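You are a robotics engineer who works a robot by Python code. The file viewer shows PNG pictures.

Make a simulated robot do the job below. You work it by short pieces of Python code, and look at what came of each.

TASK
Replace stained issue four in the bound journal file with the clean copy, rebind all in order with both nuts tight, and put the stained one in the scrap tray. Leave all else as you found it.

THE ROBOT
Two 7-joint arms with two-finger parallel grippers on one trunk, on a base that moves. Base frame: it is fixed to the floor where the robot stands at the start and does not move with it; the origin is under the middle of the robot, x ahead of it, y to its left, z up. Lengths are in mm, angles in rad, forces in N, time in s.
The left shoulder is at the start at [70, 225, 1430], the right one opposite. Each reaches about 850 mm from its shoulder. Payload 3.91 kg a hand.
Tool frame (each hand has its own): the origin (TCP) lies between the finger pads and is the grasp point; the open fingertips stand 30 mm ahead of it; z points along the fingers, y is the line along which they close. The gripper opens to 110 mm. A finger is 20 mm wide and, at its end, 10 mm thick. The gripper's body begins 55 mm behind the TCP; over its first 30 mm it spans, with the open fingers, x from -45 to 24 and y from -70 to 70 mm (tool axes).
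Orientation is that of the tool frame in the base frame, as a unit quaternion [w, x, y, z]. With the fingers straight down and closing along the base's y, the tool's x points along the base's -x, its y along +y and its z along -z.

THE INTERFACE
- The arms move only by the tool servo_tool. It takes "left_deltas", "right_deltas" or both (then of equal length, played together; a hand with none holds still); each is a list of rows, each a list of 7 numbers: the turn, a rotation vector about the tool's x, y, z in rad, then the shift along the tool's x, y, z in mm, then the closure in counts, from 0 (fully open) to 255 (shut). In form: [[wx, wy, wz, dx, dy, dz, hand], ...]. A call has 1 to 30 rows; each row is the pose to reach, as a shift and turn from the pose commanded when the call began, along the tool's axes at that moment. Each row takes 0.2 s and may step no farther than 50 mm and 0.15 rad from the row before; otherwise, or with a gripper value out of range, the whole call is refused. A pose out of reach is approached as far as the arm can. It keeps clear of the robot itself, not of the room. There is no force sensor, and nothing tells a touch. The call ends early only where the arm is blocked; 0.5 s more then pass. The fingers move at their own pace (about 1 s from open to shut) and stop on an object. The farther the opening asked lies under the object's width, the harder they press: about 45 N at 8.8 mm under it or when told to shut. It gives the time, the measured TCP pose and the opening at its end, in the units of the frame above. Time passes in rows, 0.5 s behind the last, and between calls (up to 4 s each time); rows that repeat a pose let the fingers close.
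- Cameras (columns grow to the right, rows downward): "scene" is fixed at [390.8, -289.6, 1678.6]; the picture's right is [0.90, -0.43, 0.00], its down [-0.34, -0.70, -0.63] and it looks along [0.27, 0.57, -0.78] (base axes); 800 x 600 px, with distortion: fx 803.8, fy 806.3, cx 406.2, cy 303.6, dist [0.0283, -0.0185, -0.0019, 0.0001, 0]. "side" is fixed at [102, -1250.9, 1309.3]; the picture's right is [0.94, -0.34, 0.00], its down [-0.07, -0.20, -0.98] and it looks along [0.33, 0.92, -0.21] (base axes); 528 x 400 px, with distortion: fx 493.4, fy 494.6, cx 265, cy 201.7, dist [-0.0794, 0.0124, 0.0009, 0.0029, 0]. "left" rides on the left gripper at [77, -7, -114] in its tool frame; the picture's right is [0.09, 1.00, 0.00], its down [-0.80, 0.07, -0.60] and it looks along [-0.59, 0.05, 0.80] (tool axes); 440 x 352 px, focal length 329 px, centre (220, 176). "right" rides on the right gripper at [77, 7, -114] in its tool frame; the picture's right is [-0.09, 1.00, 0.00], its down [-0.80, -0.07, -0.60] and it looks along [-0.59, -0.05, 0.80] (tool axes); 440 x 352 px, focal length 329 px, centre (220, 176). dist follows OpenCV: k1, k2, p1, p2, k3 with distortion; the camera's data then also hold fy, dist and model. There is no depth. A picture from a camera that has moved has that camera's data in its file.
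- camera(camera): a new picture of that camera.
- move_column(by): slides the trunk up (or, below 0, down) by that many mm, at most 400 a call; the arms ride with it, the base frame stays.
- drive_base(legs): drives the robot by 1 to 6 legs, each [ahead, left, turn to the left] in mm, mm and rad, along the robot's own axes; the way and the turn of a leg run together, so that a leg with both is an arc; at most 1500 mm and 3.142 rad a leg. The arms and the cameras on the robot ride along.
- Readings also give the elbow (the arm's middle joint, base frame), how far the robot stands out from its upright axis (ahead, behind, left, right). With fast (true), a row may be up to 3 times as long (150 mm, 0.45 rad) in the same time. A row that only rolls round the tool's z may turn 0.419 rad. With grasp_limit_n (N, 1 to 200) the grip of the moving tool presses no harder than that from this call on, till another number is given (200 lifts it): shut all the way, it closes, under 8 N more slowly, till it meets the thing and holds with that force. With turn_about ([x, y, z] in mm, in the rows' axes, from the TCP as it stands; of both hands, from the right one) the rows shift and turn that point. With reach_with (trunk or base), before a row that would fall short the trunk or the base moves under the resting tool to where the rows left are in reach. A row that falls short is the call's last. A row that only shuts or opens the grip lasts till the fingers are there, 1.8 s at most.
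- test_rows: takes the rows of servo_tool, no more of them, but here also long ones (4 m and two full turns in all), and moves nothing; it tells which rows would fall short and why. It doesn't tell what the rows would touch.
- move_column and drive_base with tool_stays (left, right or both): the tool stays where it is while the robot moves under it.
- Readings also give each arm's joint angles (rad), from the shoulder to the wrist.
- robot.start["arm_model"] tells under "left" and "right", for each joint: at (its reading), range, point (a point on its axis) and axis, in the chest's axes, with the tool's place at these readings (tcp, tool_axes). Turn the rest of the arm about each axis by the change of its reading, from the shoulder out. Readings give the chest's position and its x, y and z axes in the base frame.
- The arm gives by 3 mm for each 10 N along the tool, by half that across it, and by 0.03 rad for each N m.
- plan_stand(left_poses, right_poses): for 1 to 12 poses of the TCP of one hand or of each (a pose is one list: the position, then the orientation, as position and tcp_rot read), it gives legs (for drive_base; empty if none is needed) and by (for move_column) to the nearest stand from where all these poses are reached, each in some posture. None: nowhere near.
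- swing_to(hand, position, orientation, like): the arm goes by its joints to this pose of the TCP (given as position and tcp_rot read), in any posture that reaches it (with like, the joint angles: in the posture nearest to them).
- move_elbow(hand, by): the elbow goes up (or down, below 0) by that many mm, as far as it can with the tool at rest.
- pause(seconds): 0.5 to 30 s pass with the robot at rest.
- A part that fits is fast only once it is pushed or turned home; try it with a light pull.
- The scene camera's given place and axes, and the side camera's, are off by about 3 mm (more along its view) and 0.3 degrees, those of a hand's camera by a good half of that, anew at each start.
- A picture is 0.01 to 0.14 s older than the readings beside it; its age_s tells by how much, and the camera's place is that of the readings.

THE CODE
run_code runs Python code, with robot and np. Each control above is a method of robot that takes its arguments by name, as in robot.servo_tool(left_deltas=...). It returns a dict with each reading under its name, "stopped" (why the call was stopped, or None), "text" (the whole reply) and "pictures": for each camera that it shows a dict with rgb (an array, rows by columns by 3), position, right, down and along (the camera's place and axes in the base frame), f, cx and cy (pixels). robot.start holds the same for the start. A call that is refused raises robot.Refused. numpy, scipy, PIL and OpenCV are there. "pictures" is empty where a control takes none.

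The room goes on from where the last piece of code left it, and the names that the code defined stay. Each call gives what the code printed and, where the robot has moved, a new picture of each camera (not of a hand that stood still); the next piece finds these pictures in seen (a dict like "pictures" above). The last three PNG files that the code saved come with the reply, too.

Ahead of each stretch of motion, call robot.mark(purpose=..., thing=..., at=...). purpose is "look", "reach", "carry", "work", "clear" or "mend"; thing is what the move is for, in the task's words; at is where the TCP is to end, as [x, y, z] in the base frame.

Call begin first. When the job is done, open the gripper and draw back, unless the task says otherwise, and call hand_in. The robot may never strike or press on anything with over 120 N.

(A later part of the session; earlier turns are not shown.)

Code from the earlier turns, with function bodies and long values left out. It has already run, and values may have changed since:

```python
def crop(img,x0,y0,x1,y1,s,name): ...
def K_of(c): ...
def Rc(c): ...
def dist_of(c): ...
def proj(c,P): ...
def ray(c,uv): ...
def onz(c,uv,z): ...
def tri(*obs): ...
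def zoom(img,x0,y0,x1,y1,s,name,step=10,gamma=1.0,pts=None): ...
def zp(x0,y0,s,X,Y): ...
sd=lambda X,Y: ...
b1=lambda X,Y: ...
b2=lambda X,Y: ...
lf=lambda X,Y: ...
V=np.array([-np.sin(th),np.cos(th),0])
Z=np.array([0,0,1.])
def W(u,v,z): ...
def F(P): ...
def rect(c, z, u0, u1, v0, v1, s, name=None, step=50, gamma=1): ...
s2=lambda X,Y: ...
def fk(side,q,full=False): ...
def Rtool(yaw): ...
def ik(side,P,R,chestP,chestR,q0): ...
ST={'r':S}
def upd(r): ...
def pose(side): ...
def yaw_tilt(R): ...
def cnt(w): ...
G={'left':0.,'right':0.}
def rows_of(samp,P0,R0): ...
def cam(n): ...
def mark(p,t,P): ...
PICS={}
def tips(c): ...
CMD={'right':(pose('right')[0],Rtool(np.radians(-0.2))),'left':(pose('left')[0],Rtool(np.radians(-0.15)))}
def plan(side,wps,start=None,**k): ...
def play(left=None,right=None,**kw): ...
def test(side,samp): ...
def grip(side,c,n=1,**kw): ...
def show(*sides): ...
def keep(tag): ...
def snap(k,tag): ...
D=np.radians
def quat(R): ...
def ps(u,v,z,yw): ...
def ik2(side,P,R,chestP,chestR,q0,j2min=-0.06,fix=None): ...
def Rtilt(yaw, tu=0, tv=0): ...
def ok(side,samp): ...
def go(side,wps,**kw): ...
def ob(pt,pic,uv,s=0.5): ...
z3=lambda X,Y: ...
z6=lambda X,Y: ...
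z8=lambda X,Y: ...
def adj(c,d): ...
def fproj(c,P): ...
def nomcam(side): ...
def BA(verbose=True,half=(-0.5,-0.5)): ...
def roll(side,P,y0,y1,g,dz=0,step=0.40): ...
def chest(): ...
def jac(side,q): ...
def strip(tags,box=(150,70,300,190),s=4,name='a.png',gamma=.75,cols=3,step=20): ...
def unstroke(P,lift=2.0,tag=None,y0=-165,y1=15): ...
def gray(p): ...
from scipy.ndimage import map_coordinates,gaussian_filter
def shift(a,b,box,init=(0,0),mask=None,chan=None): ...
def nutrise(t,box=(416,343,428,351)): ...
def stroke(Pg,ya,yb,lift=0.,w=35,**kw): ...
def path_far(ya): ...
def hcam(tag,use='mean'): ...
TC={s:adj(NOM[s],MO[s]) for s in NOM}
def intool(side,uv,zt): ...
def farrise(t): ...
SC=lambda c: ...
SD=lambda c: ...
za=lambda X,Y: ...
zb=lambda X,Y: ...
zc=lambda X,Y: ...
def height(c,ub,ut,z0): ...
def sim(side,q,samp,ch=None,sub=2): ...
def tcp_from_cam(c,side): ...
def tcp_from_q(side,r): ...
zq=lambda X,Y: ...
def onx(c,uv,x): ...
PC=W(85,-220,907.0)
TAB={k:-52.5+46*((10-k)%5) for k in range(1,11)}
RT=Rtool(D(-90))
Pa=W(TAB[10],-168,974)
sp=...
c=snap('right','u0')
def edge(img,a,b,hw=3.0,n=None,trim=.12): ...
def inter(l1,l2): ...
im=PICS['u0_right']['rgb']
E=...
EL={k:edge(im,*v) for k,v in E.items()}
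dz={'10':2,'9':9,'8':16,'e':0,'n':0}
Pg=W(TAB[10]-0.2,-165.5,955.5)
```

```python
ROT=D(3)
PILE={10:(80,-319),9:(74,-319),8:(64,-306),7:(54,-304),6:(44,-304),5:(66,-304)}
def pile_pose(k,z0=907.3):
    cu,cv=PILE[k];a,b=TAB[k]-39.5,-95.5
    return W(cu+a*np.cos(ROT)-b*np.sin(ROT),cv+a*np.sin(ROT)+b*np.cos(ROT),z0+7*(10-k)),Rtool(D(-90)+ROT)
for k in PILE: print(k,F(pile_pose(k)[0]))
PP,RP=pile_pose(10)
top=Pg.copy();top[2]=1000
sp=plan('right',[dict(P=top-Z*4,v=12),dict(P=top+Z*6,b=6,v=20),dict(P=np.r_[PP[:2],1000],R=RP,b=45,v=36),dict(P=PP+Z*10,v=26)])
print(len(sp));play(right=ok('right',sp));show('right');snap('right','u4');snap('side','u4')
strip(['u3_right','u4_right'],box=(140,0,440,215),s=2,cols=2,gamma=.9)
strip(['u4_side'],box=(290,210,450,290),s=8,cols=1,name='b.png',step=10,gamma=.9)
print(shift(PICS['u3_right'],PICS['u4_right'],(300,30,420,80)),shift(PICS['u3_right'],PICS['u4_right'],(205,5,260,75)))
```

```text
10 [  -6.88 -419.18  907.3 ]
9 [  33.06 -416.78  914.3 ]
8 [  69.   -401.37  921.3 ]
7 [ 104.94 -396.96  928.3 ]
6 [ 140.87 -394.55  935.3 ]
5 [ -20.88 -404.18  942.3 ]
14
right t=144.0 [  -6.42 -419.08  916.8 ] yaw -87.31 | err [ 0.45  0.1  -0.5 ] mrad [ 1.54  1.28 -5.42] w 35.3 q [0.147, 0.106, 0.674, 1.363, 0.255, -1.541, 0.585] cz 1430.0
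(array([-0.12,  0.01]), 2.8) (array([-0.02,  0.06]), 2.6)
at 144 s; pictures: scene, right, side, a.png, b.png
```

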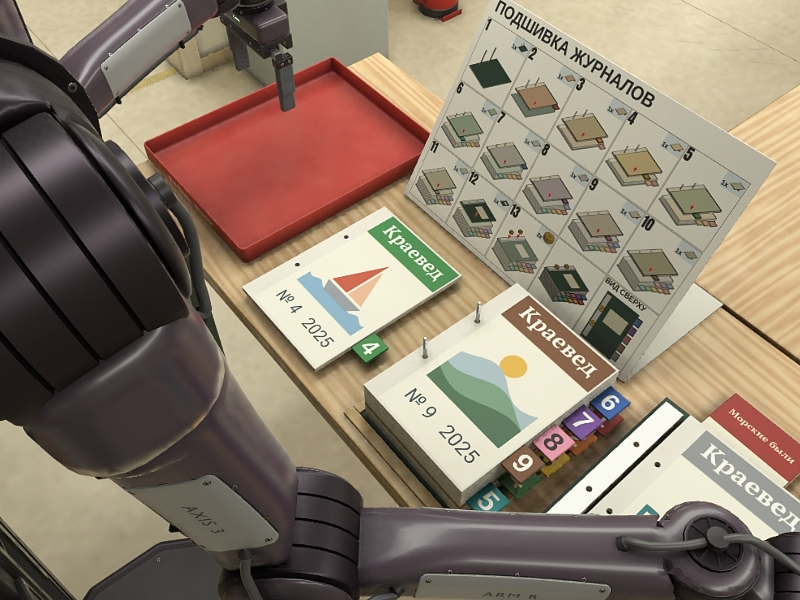

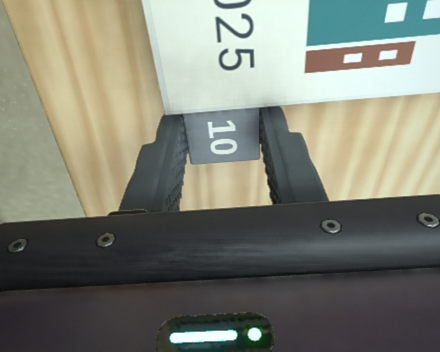

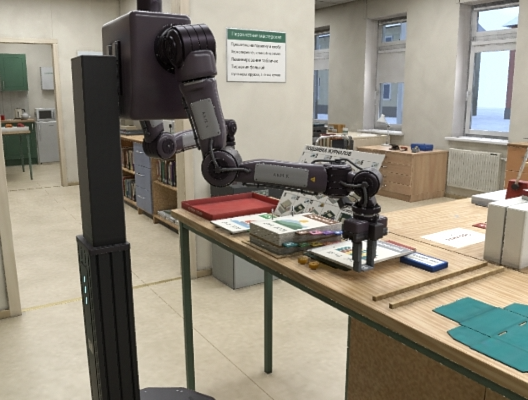

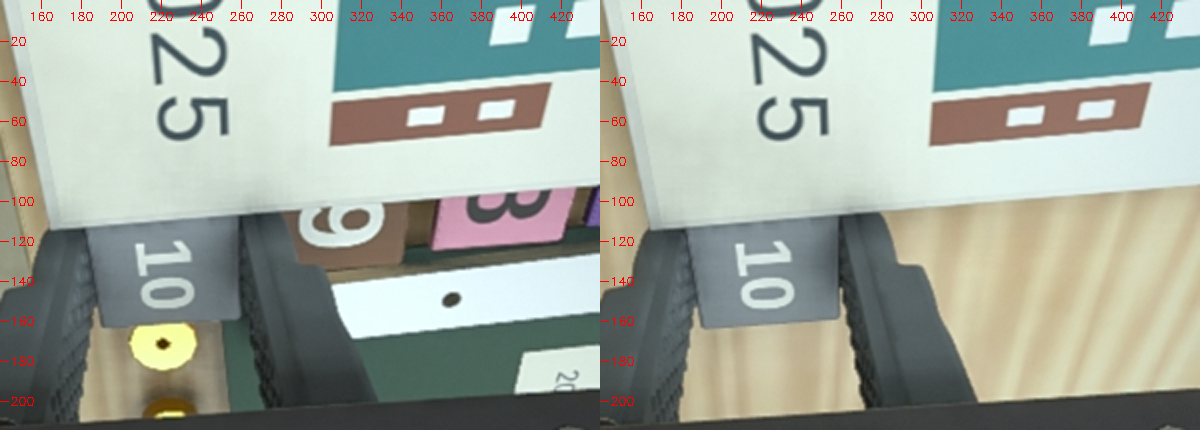

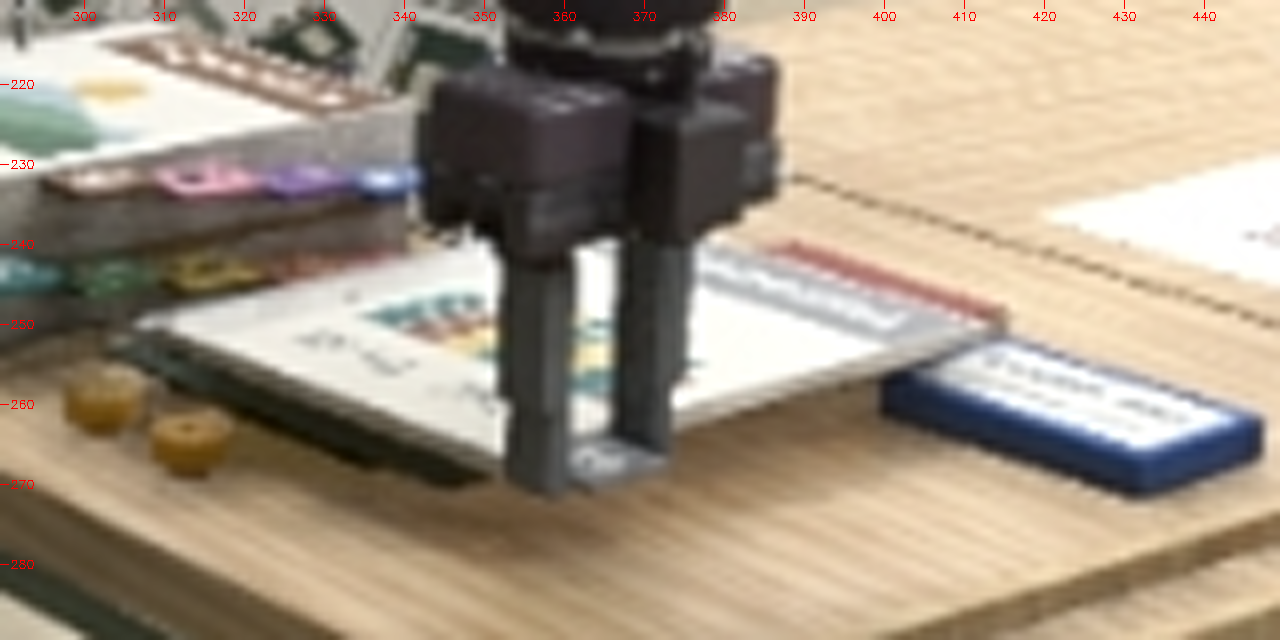

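```python
play(right=plan('right',[dict(P=PP,v=7)]));show('right');snap('right','u5')
mark('clear','issue 10',PP+Z*30);grip('right',cnt(46));show('right');snap('right','u6');snap('side','u6')
for t in('u5','u6'): print(t,shift(PICS['u4_right'],PICS[t+'_right'],(300,30,420,80)),shift(PICS['u4_right'],PICS[t+'_right'],(205,5,260,75)),shift(PICS['u4_right'],PICS[t+'_right'],(202,116,242,158)))
strip(['u5_right','u6_right'],box=(140,0,440,215),s=2,cols=2,gamma=.9)
strip(['u6_side'],box=(290,210,450,290),s=8,cols=1,name='b.png',step=10,gamma=.9)
```

```text
right t=144.9 [  -6.68 -420.15  906.8 ] yaw -87.31 | err [ 0.2  -0.97 -0.5 ] mrad [ 3.07  2.57 -5.42] w 35.3 q [0.15, 0.103, 0.681, 1.337, 0.253, -1.515, 0.581] cz 1430.0
right t=145.6 [  -6.29 -419.83  906.6 ] yaw -86.83 | err [ 0.58 -0.65 -0.7 ] mrad [1.53 1.28 2.98] w 46.7 q [0.152, 0.105, 0.679, 1.333, 0.25, -1.515, 0.578] cz 1430.1
u5 (array([-0.01, -0.  ]), 0.6) (array([-0.  , -0.01]), 0.9) (array([0.01, 0.01]), 0.8)
u6 (array([-1.54, -0.52]), 6.1) (array([-0.21, -0.55]), 6.6) (array([ 0.06, -1.45]), 4.8)
at 146 s; pictures: scene, right, side, a.png, b.png
```

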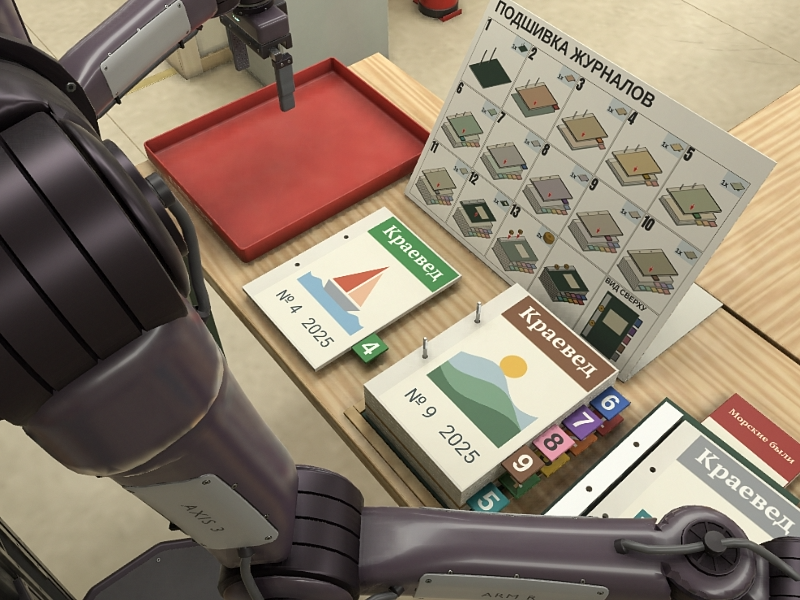

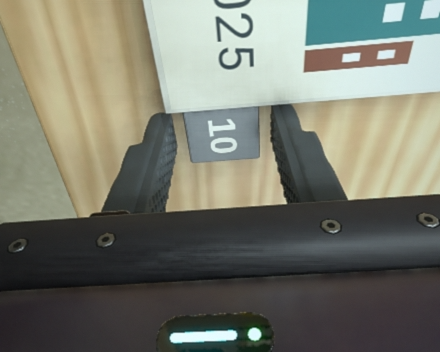

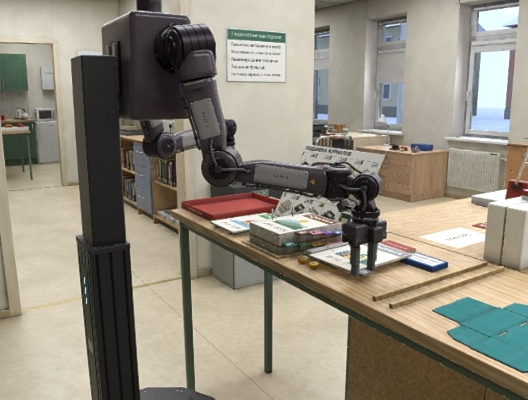

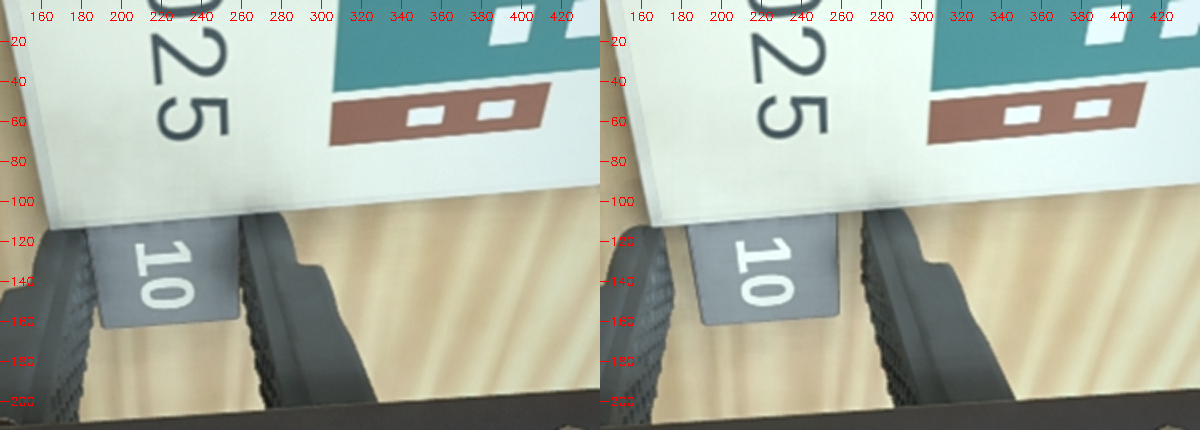

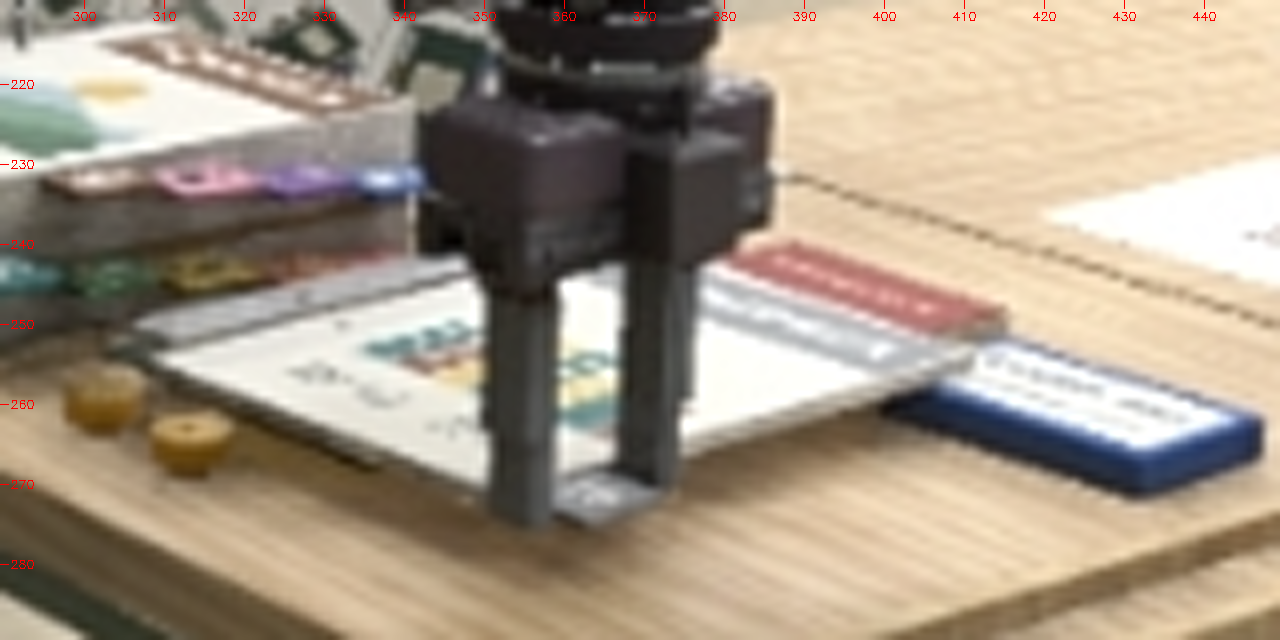

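```python
def tproj(P): return fproj(TC['right'],np.array(P,float))
def measure_tab(pic,g=(13,0,23),ymax=70,ymin=-20,hw=4,verbose=True):
    im=pic['rgb'];x0,y0,z0=g;yaw=0
    for it in range(3):
        T=lambda x,y,z:tproj([x0+x+yaw*y,y0+y-yaw*x,z0+z])
        h=hw if it==0 else 2.
        Ln=edge(im,T(-4,-18,2),T(-28,-18,2),h);Lf=edge(im,T(-4,18,2),T(-28,18,2),h);Lo=edge(im,T(-30,-16,2),T(-30,16,2),h);Le=edge(im,T(0,ymin,0),T(0,ymax,0),h,trim=.03)
        mid=lambda l:(l[0]+l[1])/2
        for k in range(4):
            wd=intool('right',mid(Lf),z0+2)[1]-intool('right',mid(Ln),z0+2)[1];z0+=(36-wd)/36*(z0+2+114)*1.0*(1 if True else 1)*.9
        y0=(intool('right',mid(Lf),z0+2)[1]+intool('right',mid(Ln),z0+2)[1])/2
        a=intool('right',Le[0],z0);b=intool('right',Le[1],z0);yaw=(b[0]-a[0])/(b[1]-a[1]);x0=a[0]+yaw*(y0-a[1]);y0+=-16*yaw
        dep=x0-intool('right',mid(Lo),z0+2)[0]
    if verbose: print('tab: edge x %.2f  y %.2f  top z %.2f  yaw %.1f mrad  depth %.2f'%(x0,y0,z0,yaw*1000,dep))
    return np.array([x0,y0,z0,yaw,dep])
for t,g in(('u0',(15.7,0,42)),('u1',(13,0,23)),('u6',(13,0,24))): measure_tab(PICS[t+'_right'],g)
ZG={k:955.5-7*(10-k) for k in range(1,11)}
def file_pose(k): return W(TAB[k]-0.2,-165.5,ZG[k]),RT
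def to_tab(P,R,ztrav,w=47):
    P0=CMD['right'][0]
    return plan('right',[dict(P=P0+Z*14,v=16,g=cnt(w)),dict(P=np.r_[P0[:2],ztrav],b=30),dict(P=np.r_[P[:2],ztrav],R=R,b=30,v=38),dict(P=P+Z*16,v=24),dict(P=P,v=8)])
Pg,_=file_pose(9)
mark('reach','issue 9',Pg)
sp=to_tab(Pg,RT,990);print(len(sp))
play(right=ok('right',sp));show('right');m=measure_tab(snap('right','v1'))
```

```text
tab: edge x 15.79  y -0.22  top z 41.91  yaw -3.4 mrad  depth 30.03
tab: edge x 11.63  y -0.83  top z 25.23  yaw -1.7 mrad  depth 30.30
tab: edge x 12.32  y -0.06  top z 24.62  yaw -0.9 mrad  depth 29.86
14
right t=149.3 [  -5.56 -167.17  949.1 ] yaw -89.92 | err [ 1.14 -1.67  0.6 ] mrad [-2.81  0.33  1.31] w 46.7 q [-0.171, 0.035, -0.017, 1.822, 0.386, -1.651, 1.204] cz 1429.1
tab: edge x 11.29  y -1.15  top z 25.35  yaw -1.6 mrad  depth 30.22
at 149 s; pictures: scene, right, side
```

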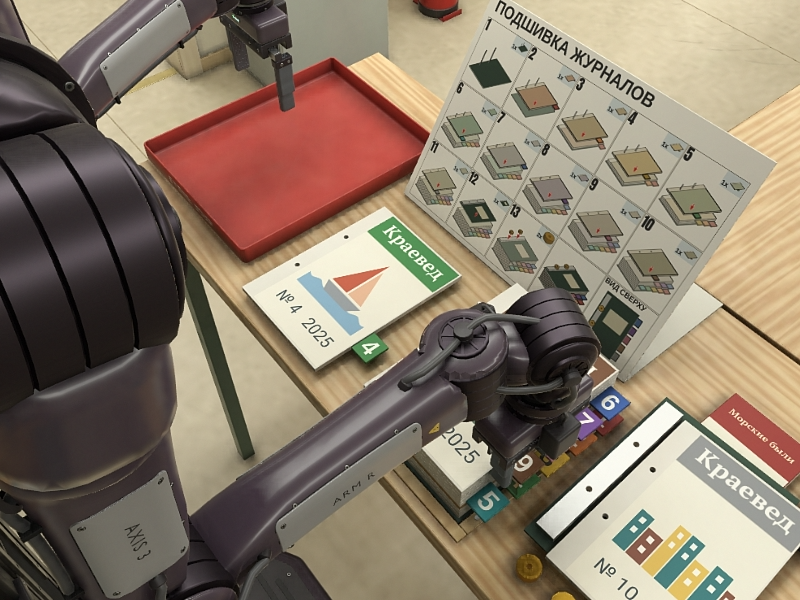

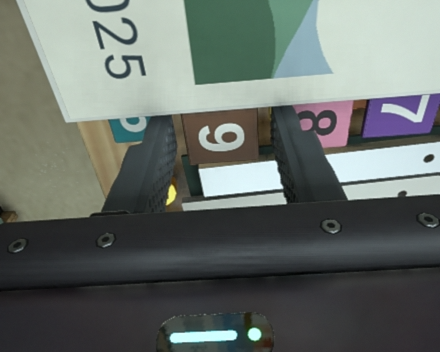

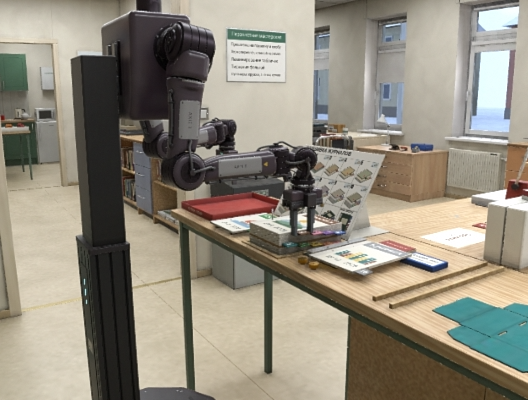

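```python
REC={}
def pinch(m,tag,ref=(11.6,0.0,25.0)):
    P,R=CMD['right'];sp=[]
    dy=m[1]-ref[1]; along=(m[0]-ref[0])+0.43*(m[2]-ref[2])   # error across the line of sight
    if abs(dy)>1.0 or abs(along)>1.2:
        P=P+R@np.array([along if abs(along)>1.2 else 0,dy*.8,0]);sp.append((P,R,G['right']))
    sp.append((P,R,255));play(right=sp);show('right');snap('right',tag)
    w=ST['r']['right_gripper_width']
    if not 33.5<w<36.8: raise RuntimeError('bad pinch')
def slip(a,b): 
    A,B=PICS[a+'_right'],PICS[b+'_right'];return shift(A,B,(202,118,242,158))[0],shift(A,B,(130,5,330,112))[0]
def to_pile(k):
    P0,R0=CMD['right'];PP,RP=pile_pose(k,905.6);top=np.r_[P0[:2],996]
    sp=plan('right',[dict(P=P0+Z*8,v=8),dict(P=top,v=15),dict(P=top+Z*10,b=6,v=20),dict(P=np.r_[PP[:2],1002],R=RP,b=40,v=36),dict(P=PP+Z*12,v=24),dict(P=PP,v=7)])
    mark('carry','issue %d'%k,PP);play(right=ok('right',sp));show('right');snap('right','out%d_2'%k)
    print('slip',slip('out%d_1'%k,'out%d_2'%k))
    REC[k]=dict(cmd=CMD['right'],meas=pose('right'))
def release(k):
    mark('clear','issue %d'%k,CMD['right'][0]+Z*30);grip('right',cnt(47));c=snap('right','out%d_3'%k);print('settle',slip('out%d_2'%k,'out%d_3'%k));REC[k]['m']=measure_tab(c,(12,0,25));REC[k]['meas2']=pose('right')
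REC[10]=dict(cmd=(PP,RP),meas=(W(-6.5,-420,906.7),RP),m=measure_tab(PICS['u6_right'],(12,0,25)))
pinch(m,'out9_1');to_pile(9)
```

```text
tab: edge x 12.32  y -0.06  top z 24.62  yaw -0.9 mrad  depth 29.86
right t=150.5 [  -7.85 -165.1   948.7 ] yaw -89.85 | err [-0.22  0.4   0.2 ] mrad [-2.81  0.33  2.55] w 35.1 q [-0.175, 0.037, -0.019, 1.826, 0.387, -1.653, 1.204] cz 1429.1
right t=154.2 [  32.91 -416.53  912.7 ] yaw -87.15 | err [-0.15  0.25  0.1 ] mrad [ 0.    0.   -2.62] w 35.1 q [0.239, 0.152, 0.618, 1.225, 0.23, -1.503, 0.651] cz 1430.6
slip (array([-0.01,  0.17]), array([-0.1 ,  0.04]))
at 154 s; pictures: scene, right, side
```

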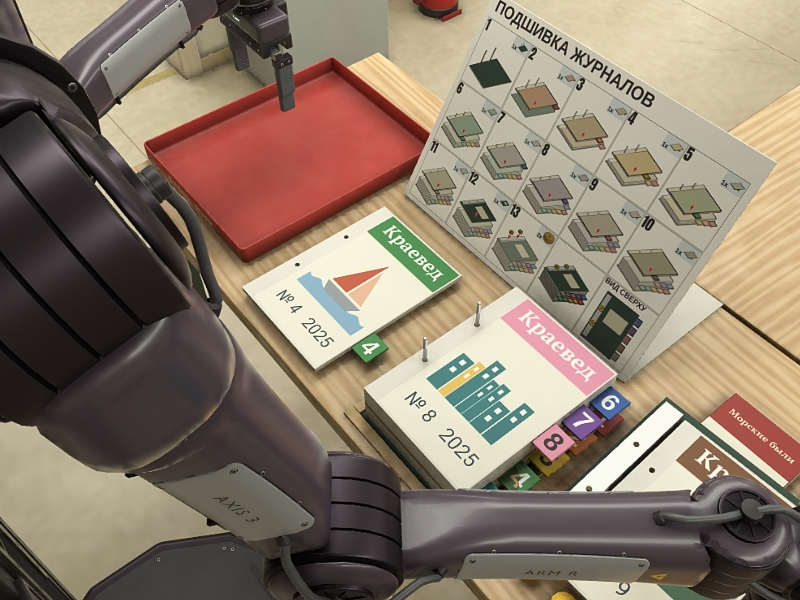

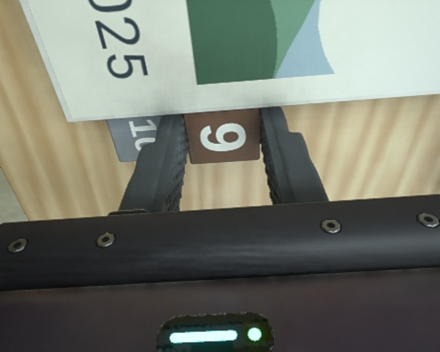

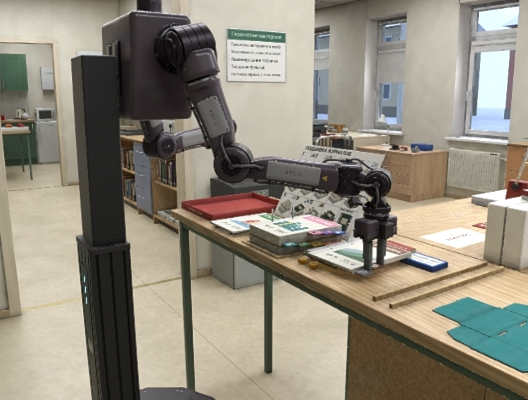

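```python
PILE.update({8:(66,-317),7:(56,-315),6:(46,-313),5:(66,-311)})
def take_out(k):
    Pg,_=file_pose(k);mark('reach','issue %d'%k,Pg)
    play(right=ok('right',to_tab(Pg,RT,985)));show('right');m=measure_tab(snap('right','out%d_0'%k),(12,0,24.5))
    if abs(m[1])>3.5 or not 22<m[2]<26.8 or not 9.5<m[0]<15: raise RuntimeError('tab off')
    pinch(m,'out%d_1'%k)
release(9);take_out(8);to_pile(8)
```

```text
settle (array([-1.54,  0.93]), array([-1.66,  0.97]))
tab: edge x 11.70  y -0.84  top z 23.56  yaw -6.0 mrad  depth 29.85
right t=158.4 [  37.32 -165.66  940.7 ] yaw -90.34 | err [-1.98 -0.16 -0.8 ] mrad [ 1.89  4.05 -5.88] w 47.1 q [-0.016, 0.031, -0.035, 1.649, 0.473, -1.641, 1.134] cz 1430.3
tab: edge x 11.05  y 1.22  top z 26.32  yaw -1.4 mrad  depth 30.40
right t=159.4 [  39.71 -164.69  941.3 ] yaw -90.34 | err [-0.56  0.81 -0.2 ] mrad [-1.24  1.57 -5.88] w 35.5 q [-0.012, 0.031, -0.037, 1.648, 0.473, -1.639, 1.136] cz 1430.2
right t=163.0 [  69.45 -413.63  920.5 ] yaw -87.15 | err [-1.55 -1.26  0.9 ] mrad [-3.07 -2.56 -2.62] w 35.5 q [0.333, 0.19, 0.555, 1.114, 0.23, -1.489, 0.705] cz 1429.9
slip (array([-0., -0.]), array([-0.02,  0.12]))
at 163 s; pictures: scene, right, side
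```

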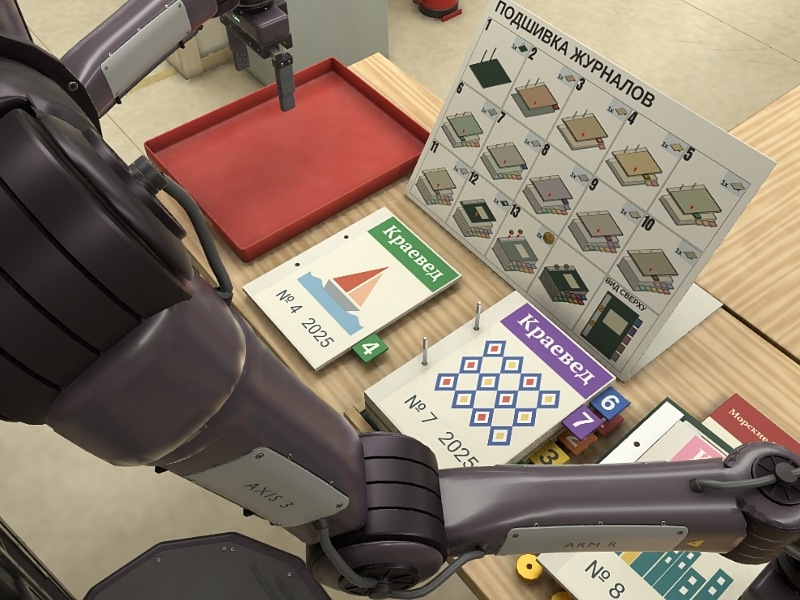

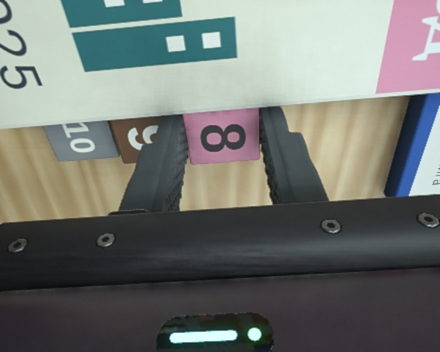

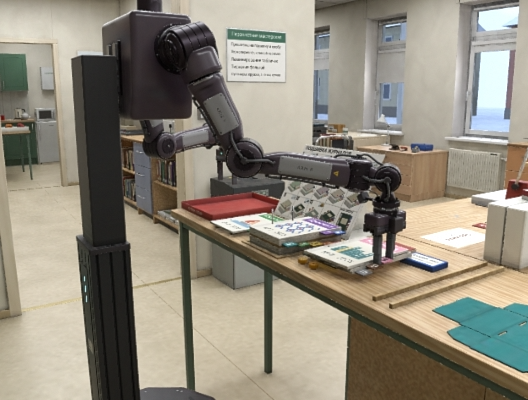

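```python
def take_out(k):
    Pg,_=file_pose(k);Pg=Pg-V*0.4;mark('reach','issue %d'%k,Pg)
    play(right=ok('right',to_tab(Pg,RT,985)));show('right');m=measure_tab(snap('right','out%d_0'%k),(12,0,24.5))
    if abs(m[1])>3.5 or not 22<m[2]<27.5 or not 9.5<m[0]<15: raise RuntimeError('tab off')
    pinch(m,'out%d_1'%k)
release(8);take_out(7);to_pile(7);snap('side','out7')
release(7);take_out(6);to_pile(6)
```

```text
settle (array([ 8.7 , -1.42]), array([ 9.83, -0.48]))
tab: edge x 11.14  y 0.43  top z 26.14  yaw 11.1 mrad  depth 29.80
right t=166.8 [  85.45 -165.9   934.4 ] yaw -90.18 | err [ 0.15 -0.   -0.1 ] mrad [ 1.57  1.24 -3.07] w 47.5 q [0.143, 0.005, -0.016, 1.454, 0.475, -1.597, 1.108] cz 1429.9
tab: edge x 9.90  y -0.43  top z 28.02  yaw -0.2 mrad  depth 30.76
Traceback (most recent call last):
  File "code52", line 7, in <module>
    release(8);take_out(7);to_pile(7);snap('side','out7')
               ~~~~~~~~^^^
  File "code52", line 5, in take_out
    if abs(m[1])>3.5 or not 22<m[2]<27.5 or not 9.5<m[0]<15: raise RuntimeError('tab off')
                                                             ^^^^^^^^^^^^^^^^^^^^^^^^^^^^^
RuntimeError: tab off
at 167 s; pictures: scene, right, side
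```

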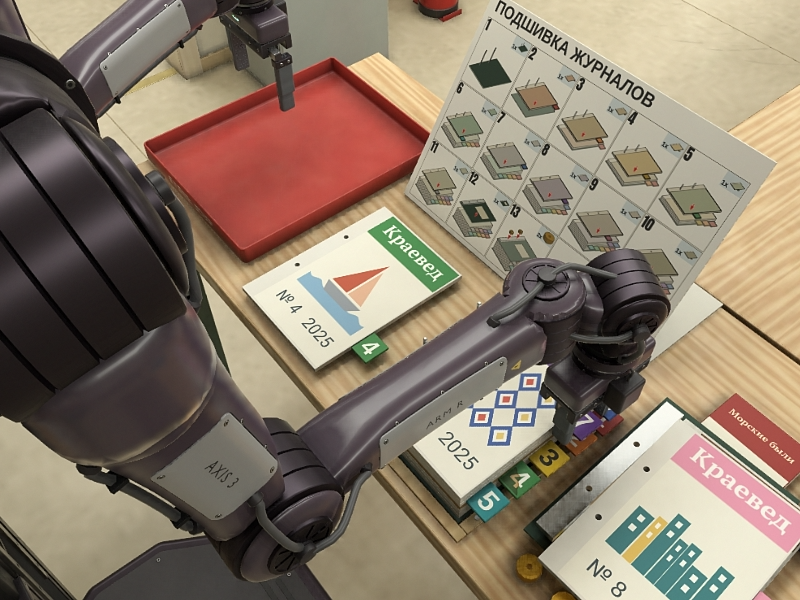

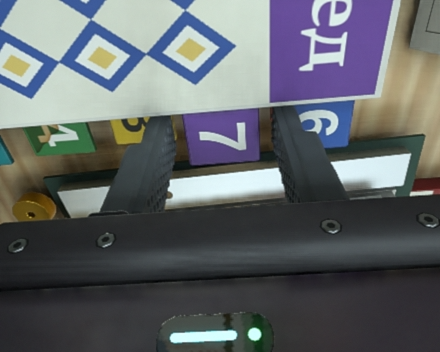

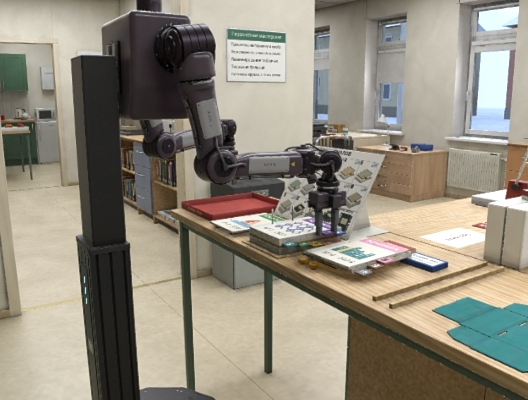

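```python
strip(['out8_2_right','out8_3_right','out7_0_right','u1_right'],box=(100,80,330,190),s=3,cols=2,gamma=.8)
keep('w')
strip(['w_side'],box=(290,210,450,290),s=8,cols=1,name='b.png',step=10,gamma=.9)
rect(SC(PICS['w_scene']),896,-100,240,-430,-170,3,'c.png',step=20)
print(F(REC[8]['meas'][0]),F(REC[8]['meas2'][0]))
```

```text
[  69.45 -413.63  920.5 ] [  67.72 -413.53  920.1 ]
at 167 s; pictures: a.png, b.png, c.png
```

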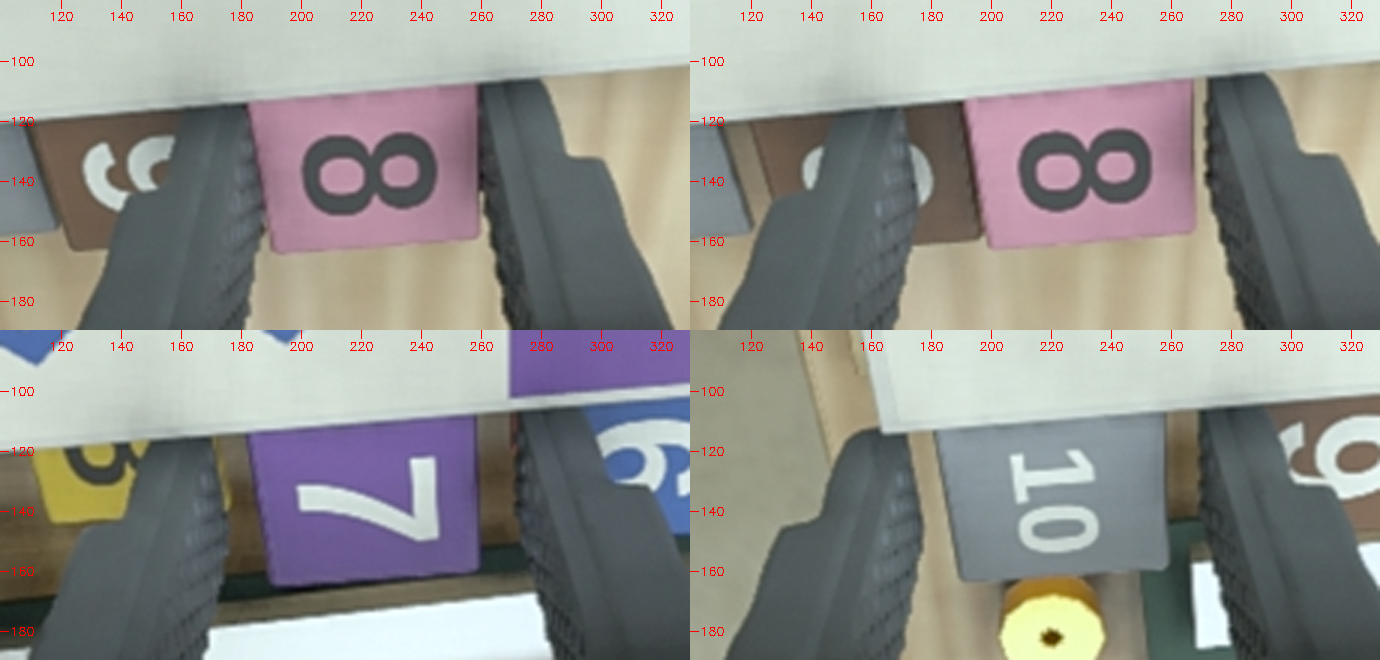

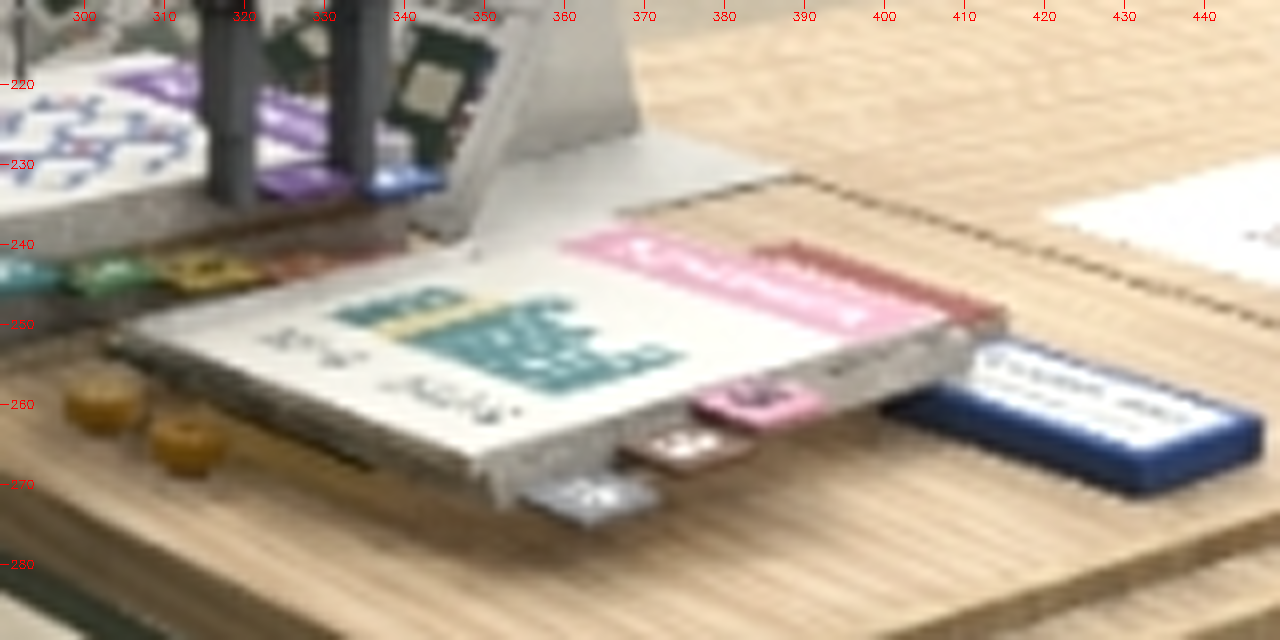

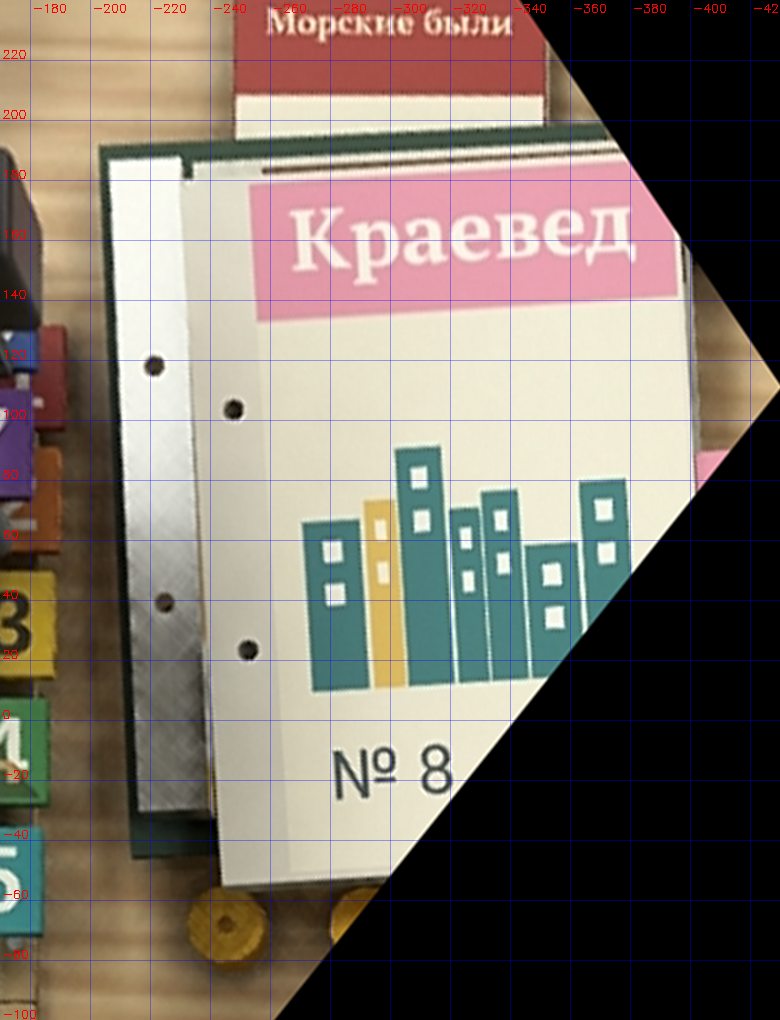

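```python
def measure_tab(pic,g=(13,0,23.5),ymax=70,ymin=-20,hw=7,verbose=True):
    im=pic['rgb'];x0,y0,z0=g;yaw=0
    for it in range(3):
        T=lambda x,y,z:tproj([x0+x+yaw*y,y0+y-yaw*x,z0+z])
        h=hw if it==0 else 2.5
        Ln=edge(im,T(-4,-18,2),T(-28,-18,2),h);Lf=edge(im,T(-4,18,2),T(-28,18,2),h);Lo=edge(im,T(-30,-16,2),T(-30,16,2),min(h,5));Le=edge(im,T(0,ymin,0),T(0,ymax,0),min(h,4),trim=.03)
        mid=lambda l:(l[0]+l[1])/2
        yf,yn=intool('right',mid(Lf),z0+2)[1],intool('right',mid(Ln),z0+2)[1];y0=(yf+yn)/2
        a=intool('right',Le[0],z0);b=intool('right',Le[1],z0);yaw=(b[0]-a[0])/(b[1]-a[1]);x0=a[0]+yaw*(y0-a[1]);y0+=-16*yaw
        dep=x0-intool('right',mid(Lo),z0+2)[0]
    if verbose: print('tab (z=%.1f): edge x %.2f  y %.2f  yaw %.1f mrad  width %.2f depth %.2f'%(z0,x0,y0,yaw*1000,yf-yn,dep))
    return np.array([x0,y0,z0,yaw,dep,yf-yn])
for t in('u1','v1','out8_0','out7_0','u6','out9_3','out8_3'): print(t,end=' ');measure_tab(PICS[t+'_right'])
def pinch(m,tag,xr=13.0):
    P,R=CMD['right'];sp=[];dx=m[0]-xr;dy=m[1]
    if abs(dy)>1.0 or abs(dx)>1.2:
        P=P+R@np.array([dx*.8,dy*.8,0]);sp.append((P,R,G['right']))
    sp.append((P,R,255));play(right=sp);show('right');snap('right',tag)
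    if not 33.5<ST['r']['right_gripper_width']<36.8: raise RuntimeError('bad pinch')
def take_out(k):
    Pg,_=file_pose(k);Pg=Pg-V*0.6;mark('reach','issue %d'%k,Pg)
    play(right=ok('right',to_tab(Pg,RT,985)));show('right');m=measure_tab(snap('right','out%d_0'%k))
    if abs(m[1])>3.5 or not 10<m[0]<16 or abs(m[5]-35.6)>1.2: raise RuntimeError('tab off')
    pinch(m,'out%d_1'%k)
def release(k):
    mark('clear','issue %d'%k,CMD['right'][0]+Z*30);grip('right',cnt(47));c=snap('right','out%d_3'%k);print('settle',slip('out%d_2'%k,'out%d_3'%k));REC[k]['m']=measure_tab(c);REC[k]['meas2']=pose('right')
PILE.update({7:(56,-319),6:(46,-319),5:(66,-319)})
pinch(measure_tab(PICS['out7_0_right']),'out7_1');to_pile(7)
release(7);take_out(6);to_pile(6)
```

```text
u1 tab (z=23.5): edge x 12.43  y -0.74  yaw -1.7 mrad  width 35.57 depth 29.95
v1 tab (z=23.5): edge x 12.16  y -1.06  yaw -1.7 mrad  width 35.54 depth 30.06
out8_0 tab (z=23.5): edge x 12.36  y 1.30  yaw -1.4 mrad  width 35.31 depth 29.86
out7_0 tab (z=23.5): edge x 12.01  y -0.23  yaw -0.1 mrad  width 34.91 depth 30.09
u6 tab (z=23.5): edge x 12.83  y -0.02  yaw -1.0 mrad  width 35.72 depth 29.63
out9_3 tab (z=23.5): edge x 11.72  y -0.83  yaw -6.0 mrad  width 35.99 depth 29.84
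out8_3 tab (z=23.5): edge x 12.37  y 0.96  yaw 11.1 mrad  width 36.19 depth 29.42
tab (z=23.5): edge x 12.01  y -0.23  yaw -0.1 mrad  width 34.91 depth 30.09
right t=167.8 [  85.55 -165.92  934.6 ] yaw -90.18 | err [ 0.25 -0.02  0.1 ] mrad [ 1.57  1.24 -3.07] w 35.3 q [0.145, 0.007, -0.016, 1.454, 0.475, -1.599, 1.108] cz 1429.9
right t=171.5 [ 107.3  -412.99  927.2 ] yaw -87.31 | err [ 0.37 -1.02  0.6 ] mrad [ 4.35  1.03 -5.42] w 35.3 q [0.464, 0.232, 0.499, 0.946, 0.271, -1.457, 0.705] cz 1430.2
slip (array([0.06, 0.15]), array([0.02, 0.08]))
settle (array([-1.35, -0.57]), array([-1.58, -0.5 ]))
tab (z=23.5): edge x 11.87  y -0.45  yaw 1.4 mrad  width 35.61 depth 29.84
right t=175.4 [ 131.11 -164.84  926.3 ] yaw -89.85 | err [-0.19  1.26 -1.2 ] mrad [5.94 2.16 2.55] w 47.0 q [0.316, -0.024, 0.01, 1.222, 0.52, -1.529, 1.042] cz 1430.0
tab (z=23.5): edge x 11.79  y -0.50  yaw 27.8 mrad  width 35.53 depth 30.52
right t=177.2 [ 132.38 -167.29  926.6 ] yaw -90.18 | err [ 1.48 -0.22 -0.9 ] mrad [-0.33 -2.81 -3.07] w 35.2 q [0.311, -0.021, 0.007, 1.227, 0.525, -1.525, 1.045] cz 1430.0
right t=181.0 [ 143.51 -411.03  932.  ] yaw -87.31 | err [ 0.64 -1.48 -1.6 ] mrad [ 2.31 -5.89 -5.42] w 35.2 q [0.583, 0.271, 0.449, 0.782, 0.208, -1.407, 0.796] cz 1429.0
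slip (array([-0.01,  0.16]), array([0.03, 0.06]))
at 181 s; pictures: scene, right, side
```

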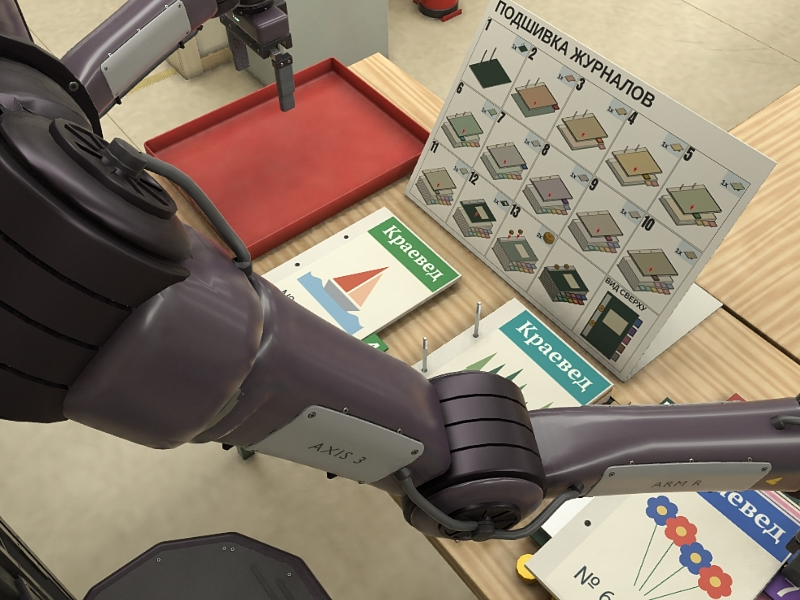

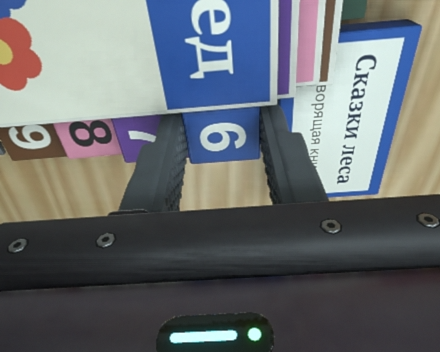

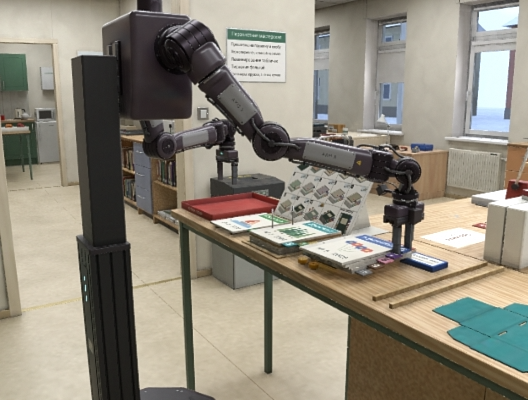

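```python
def mtab(k,pic,z=23.5,**kw): return measure_tab(pic,(13,0,z),ymin=max(-55,-(TAB[k]+78)+3),ymax=min(70,157-TAB[k]-3),**kw)
def take_out(k):
    Pg,_=file_pose(k);Pg=Pg-V*0.6;mark('reach','issue %d'%k,Pg)
    play(right=ok('right',to_tab(Pg,RT,985)));show('right');m=mtab(k,snap('right','out%d_0'%k))
    if abs(m[1])>3.5 or not 10<m[0]<16 or abs(m[5]-35.6)>1.2: raise RuntimeError('tab off')
    pinch(m,'out%d_1'%k)
def release(k):
    mark('clear','issue %d'%k,CMD['right'][0]+Z*30);grip('right',cnt(47));c=snap('right','out%d_3'%k);print('settle',slip('out%d_2'%k,'out%d_3'%k));REC[k]['m']=mtab(k,c);REC[k]['meas2']=pose('right')
release(6);take_out(5);to_pile(5)
```

```text
settle (array([-0.27, -0.58]), array([ 0.06, -0.11]))
tab (z=23.5): edge x 12.95  y 0.09  yaw -1.4 mrad  width 35.54 depth 29.77
right t=186.4 [ -53.17 -166.03  919.8 ] yaw -90.18 | err [-0.47  0.07 -0.7 ] mrad [-1.57 -1.24 -3.07] w 47.7 q [-0.312, -0.009, -0.007, 1.864, 0.489, -1.546, 1.087] cz 1430.0
tab (z=23.5): edge x 13.00  y -0.20  yaw 2.2 mrad  width 36.13 depth 29.83
right t=187.6 [ -52.71 -166.25  919.8 ] yaw -90.18 | err [-0.01 -0.15 -0.7 ] mrad [ 0.33  2.81 -3.07] w 35.3 q [-0.311, -0.009, -0.007, 1.862, 0.489, -1.548, 1.086] cz 1430.0
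right t=191.5 [ -21.11 -419.94  941.3 ] yaw -87.40 | err [-0.23 -0.76  0.7 ] mrad [ 5.63 -0.51 -7.02] w 35.3 q [0.11, 0.099, 0.67, 1.466, 0.356, -1.616, 0.489] cz 1430.1
slip (array([0.01, 0.18]), array([ 0.16, -0.18]))
at 192 s; pictures: scene, right, side
```

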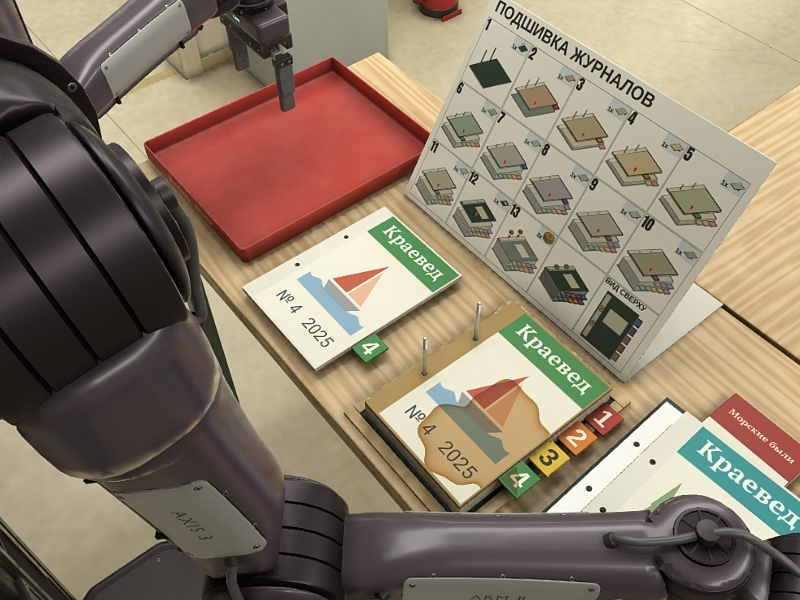

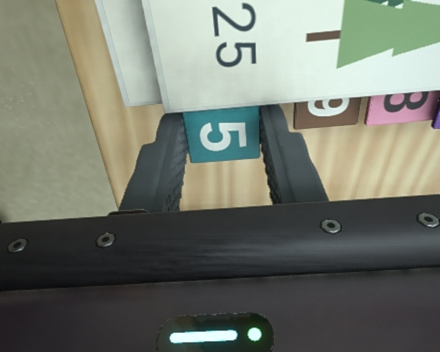

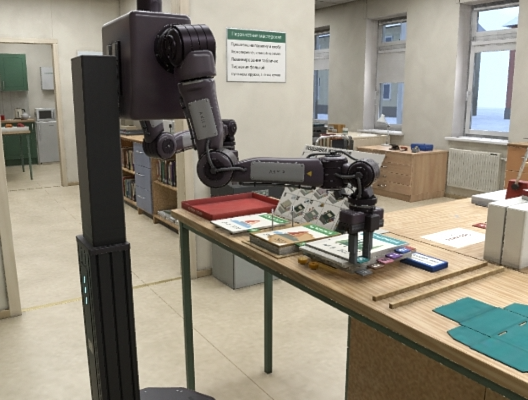

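```python
release(5)
k=4;Pg,_=file_pose(4);Pg=Pg-V*0.6;mark('reach','stained issue 4',Pg)
play(right=ok('right',to_tab(Pg,RT,985)));show('right');m=mtab(4,snap('right','out4_0'))
if abs(m[1])>3.5 or not 10<m[0]<16 or abs(m[5]-35.6)>1.3: raise RuntimeError('tab off')
pinch(m,'out4_1')
P0=CMD['right'][0];top=np.r_[P0[:2],996];PS=W(-95.5,-520,901.5);RS=Rtool(D(-180))
sp=plan('right',[dict(P=P0+Z*8,v=8),dict(P=top,v=15),dict(P=top+Z*10,b=6,v=20),dict(P=W(-95,-522,998),R=Rtool(D(-178)),b=30,v=36,wr=.12),dict(P=PS+Z*12,R=RS,v=22)])
print(sim('right',ST['r']['right_joint angles'],sp)[::4])
mark('carry','stained issue 4',PS);play(right=ok('right',sp));show('right');snap('right','out4_2');snap('side','out4_2')
print('slip',slip('out4_1','out4_2'))
strip(['out4_2_side'],box=(320,220,500,330),s=7,cols=1,name='b.png',step=10,gamma=.9)
```

```text
settle (array([-0.14,  0.78]), array([-0.01,  1.46]))
tab (z=23.5): edge x 12.64  y -0.15  yaw -0.2 mrad  width 35.98 depth 29.83
right t=196.5 [  -6.82 -167.29  912.4 ] yaw -89.76 | err [-0.12 -1.19 -1.1 ] mrad [4.38 0.92 4.12] w 47.4 q [-0.154, -0.012, -0.01, 1.71, 0.539, -1.55, 1.033] cz 1430.7
tab (z=23.5): edge x 12.84  y 0.28  yaw -5.5 mrad  width 35.99 depth 29.89
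right t=197.6 [  -6.65 -167.43  912.5 ] yaw -89.76 | err [ 0.05 -1.33 -1.  ] mrad [3.14 2.48 4.12] w 35.4 q [-0.152, -0.01, -0.012, 1.709, 0.541, -1.552, 1.033] cz 1430.7
[[-0.14  0.   -0.03  1.71  0.55 -1.57  1.05  0.  ]
 [-0.14  0.11 -0.1   1.86  0.57 -1.74  1.11  0.  ]
 [-0.16  0.16  0.01  1.94  0.64 -1.83  1.17  0.  ]
 [-0.14  0.15  0.29  1.87  0.76 -1.85  1.22  0.  ]
 [-0.04  0.22  0.55  1.67  0.86 -1.84  1.3   0.  ]
 [ 0.12  0.31  0.75  1.37  0.92 -1.75  1.4   0.  ]
 [ 0.27  0.22  0.94  1.15  0.83 -1.45  1.36  0.  ]]
right t=203.1 [ -97.55 -520.29  912.2 ] yaw -179.70 | err [-2.05 -0.29 -1.3 ] mrad [4.67 5.5  5.3 ] w 35.4 q [0.262, 0.227, 0.937, 1.159, 0.84, -1.463, 1.344] cz 1429.3
slip (array([0.04, 0.08]), array([-0.07, -0.05]))
at 203 s; pictures: scene, right, side, b.png
```

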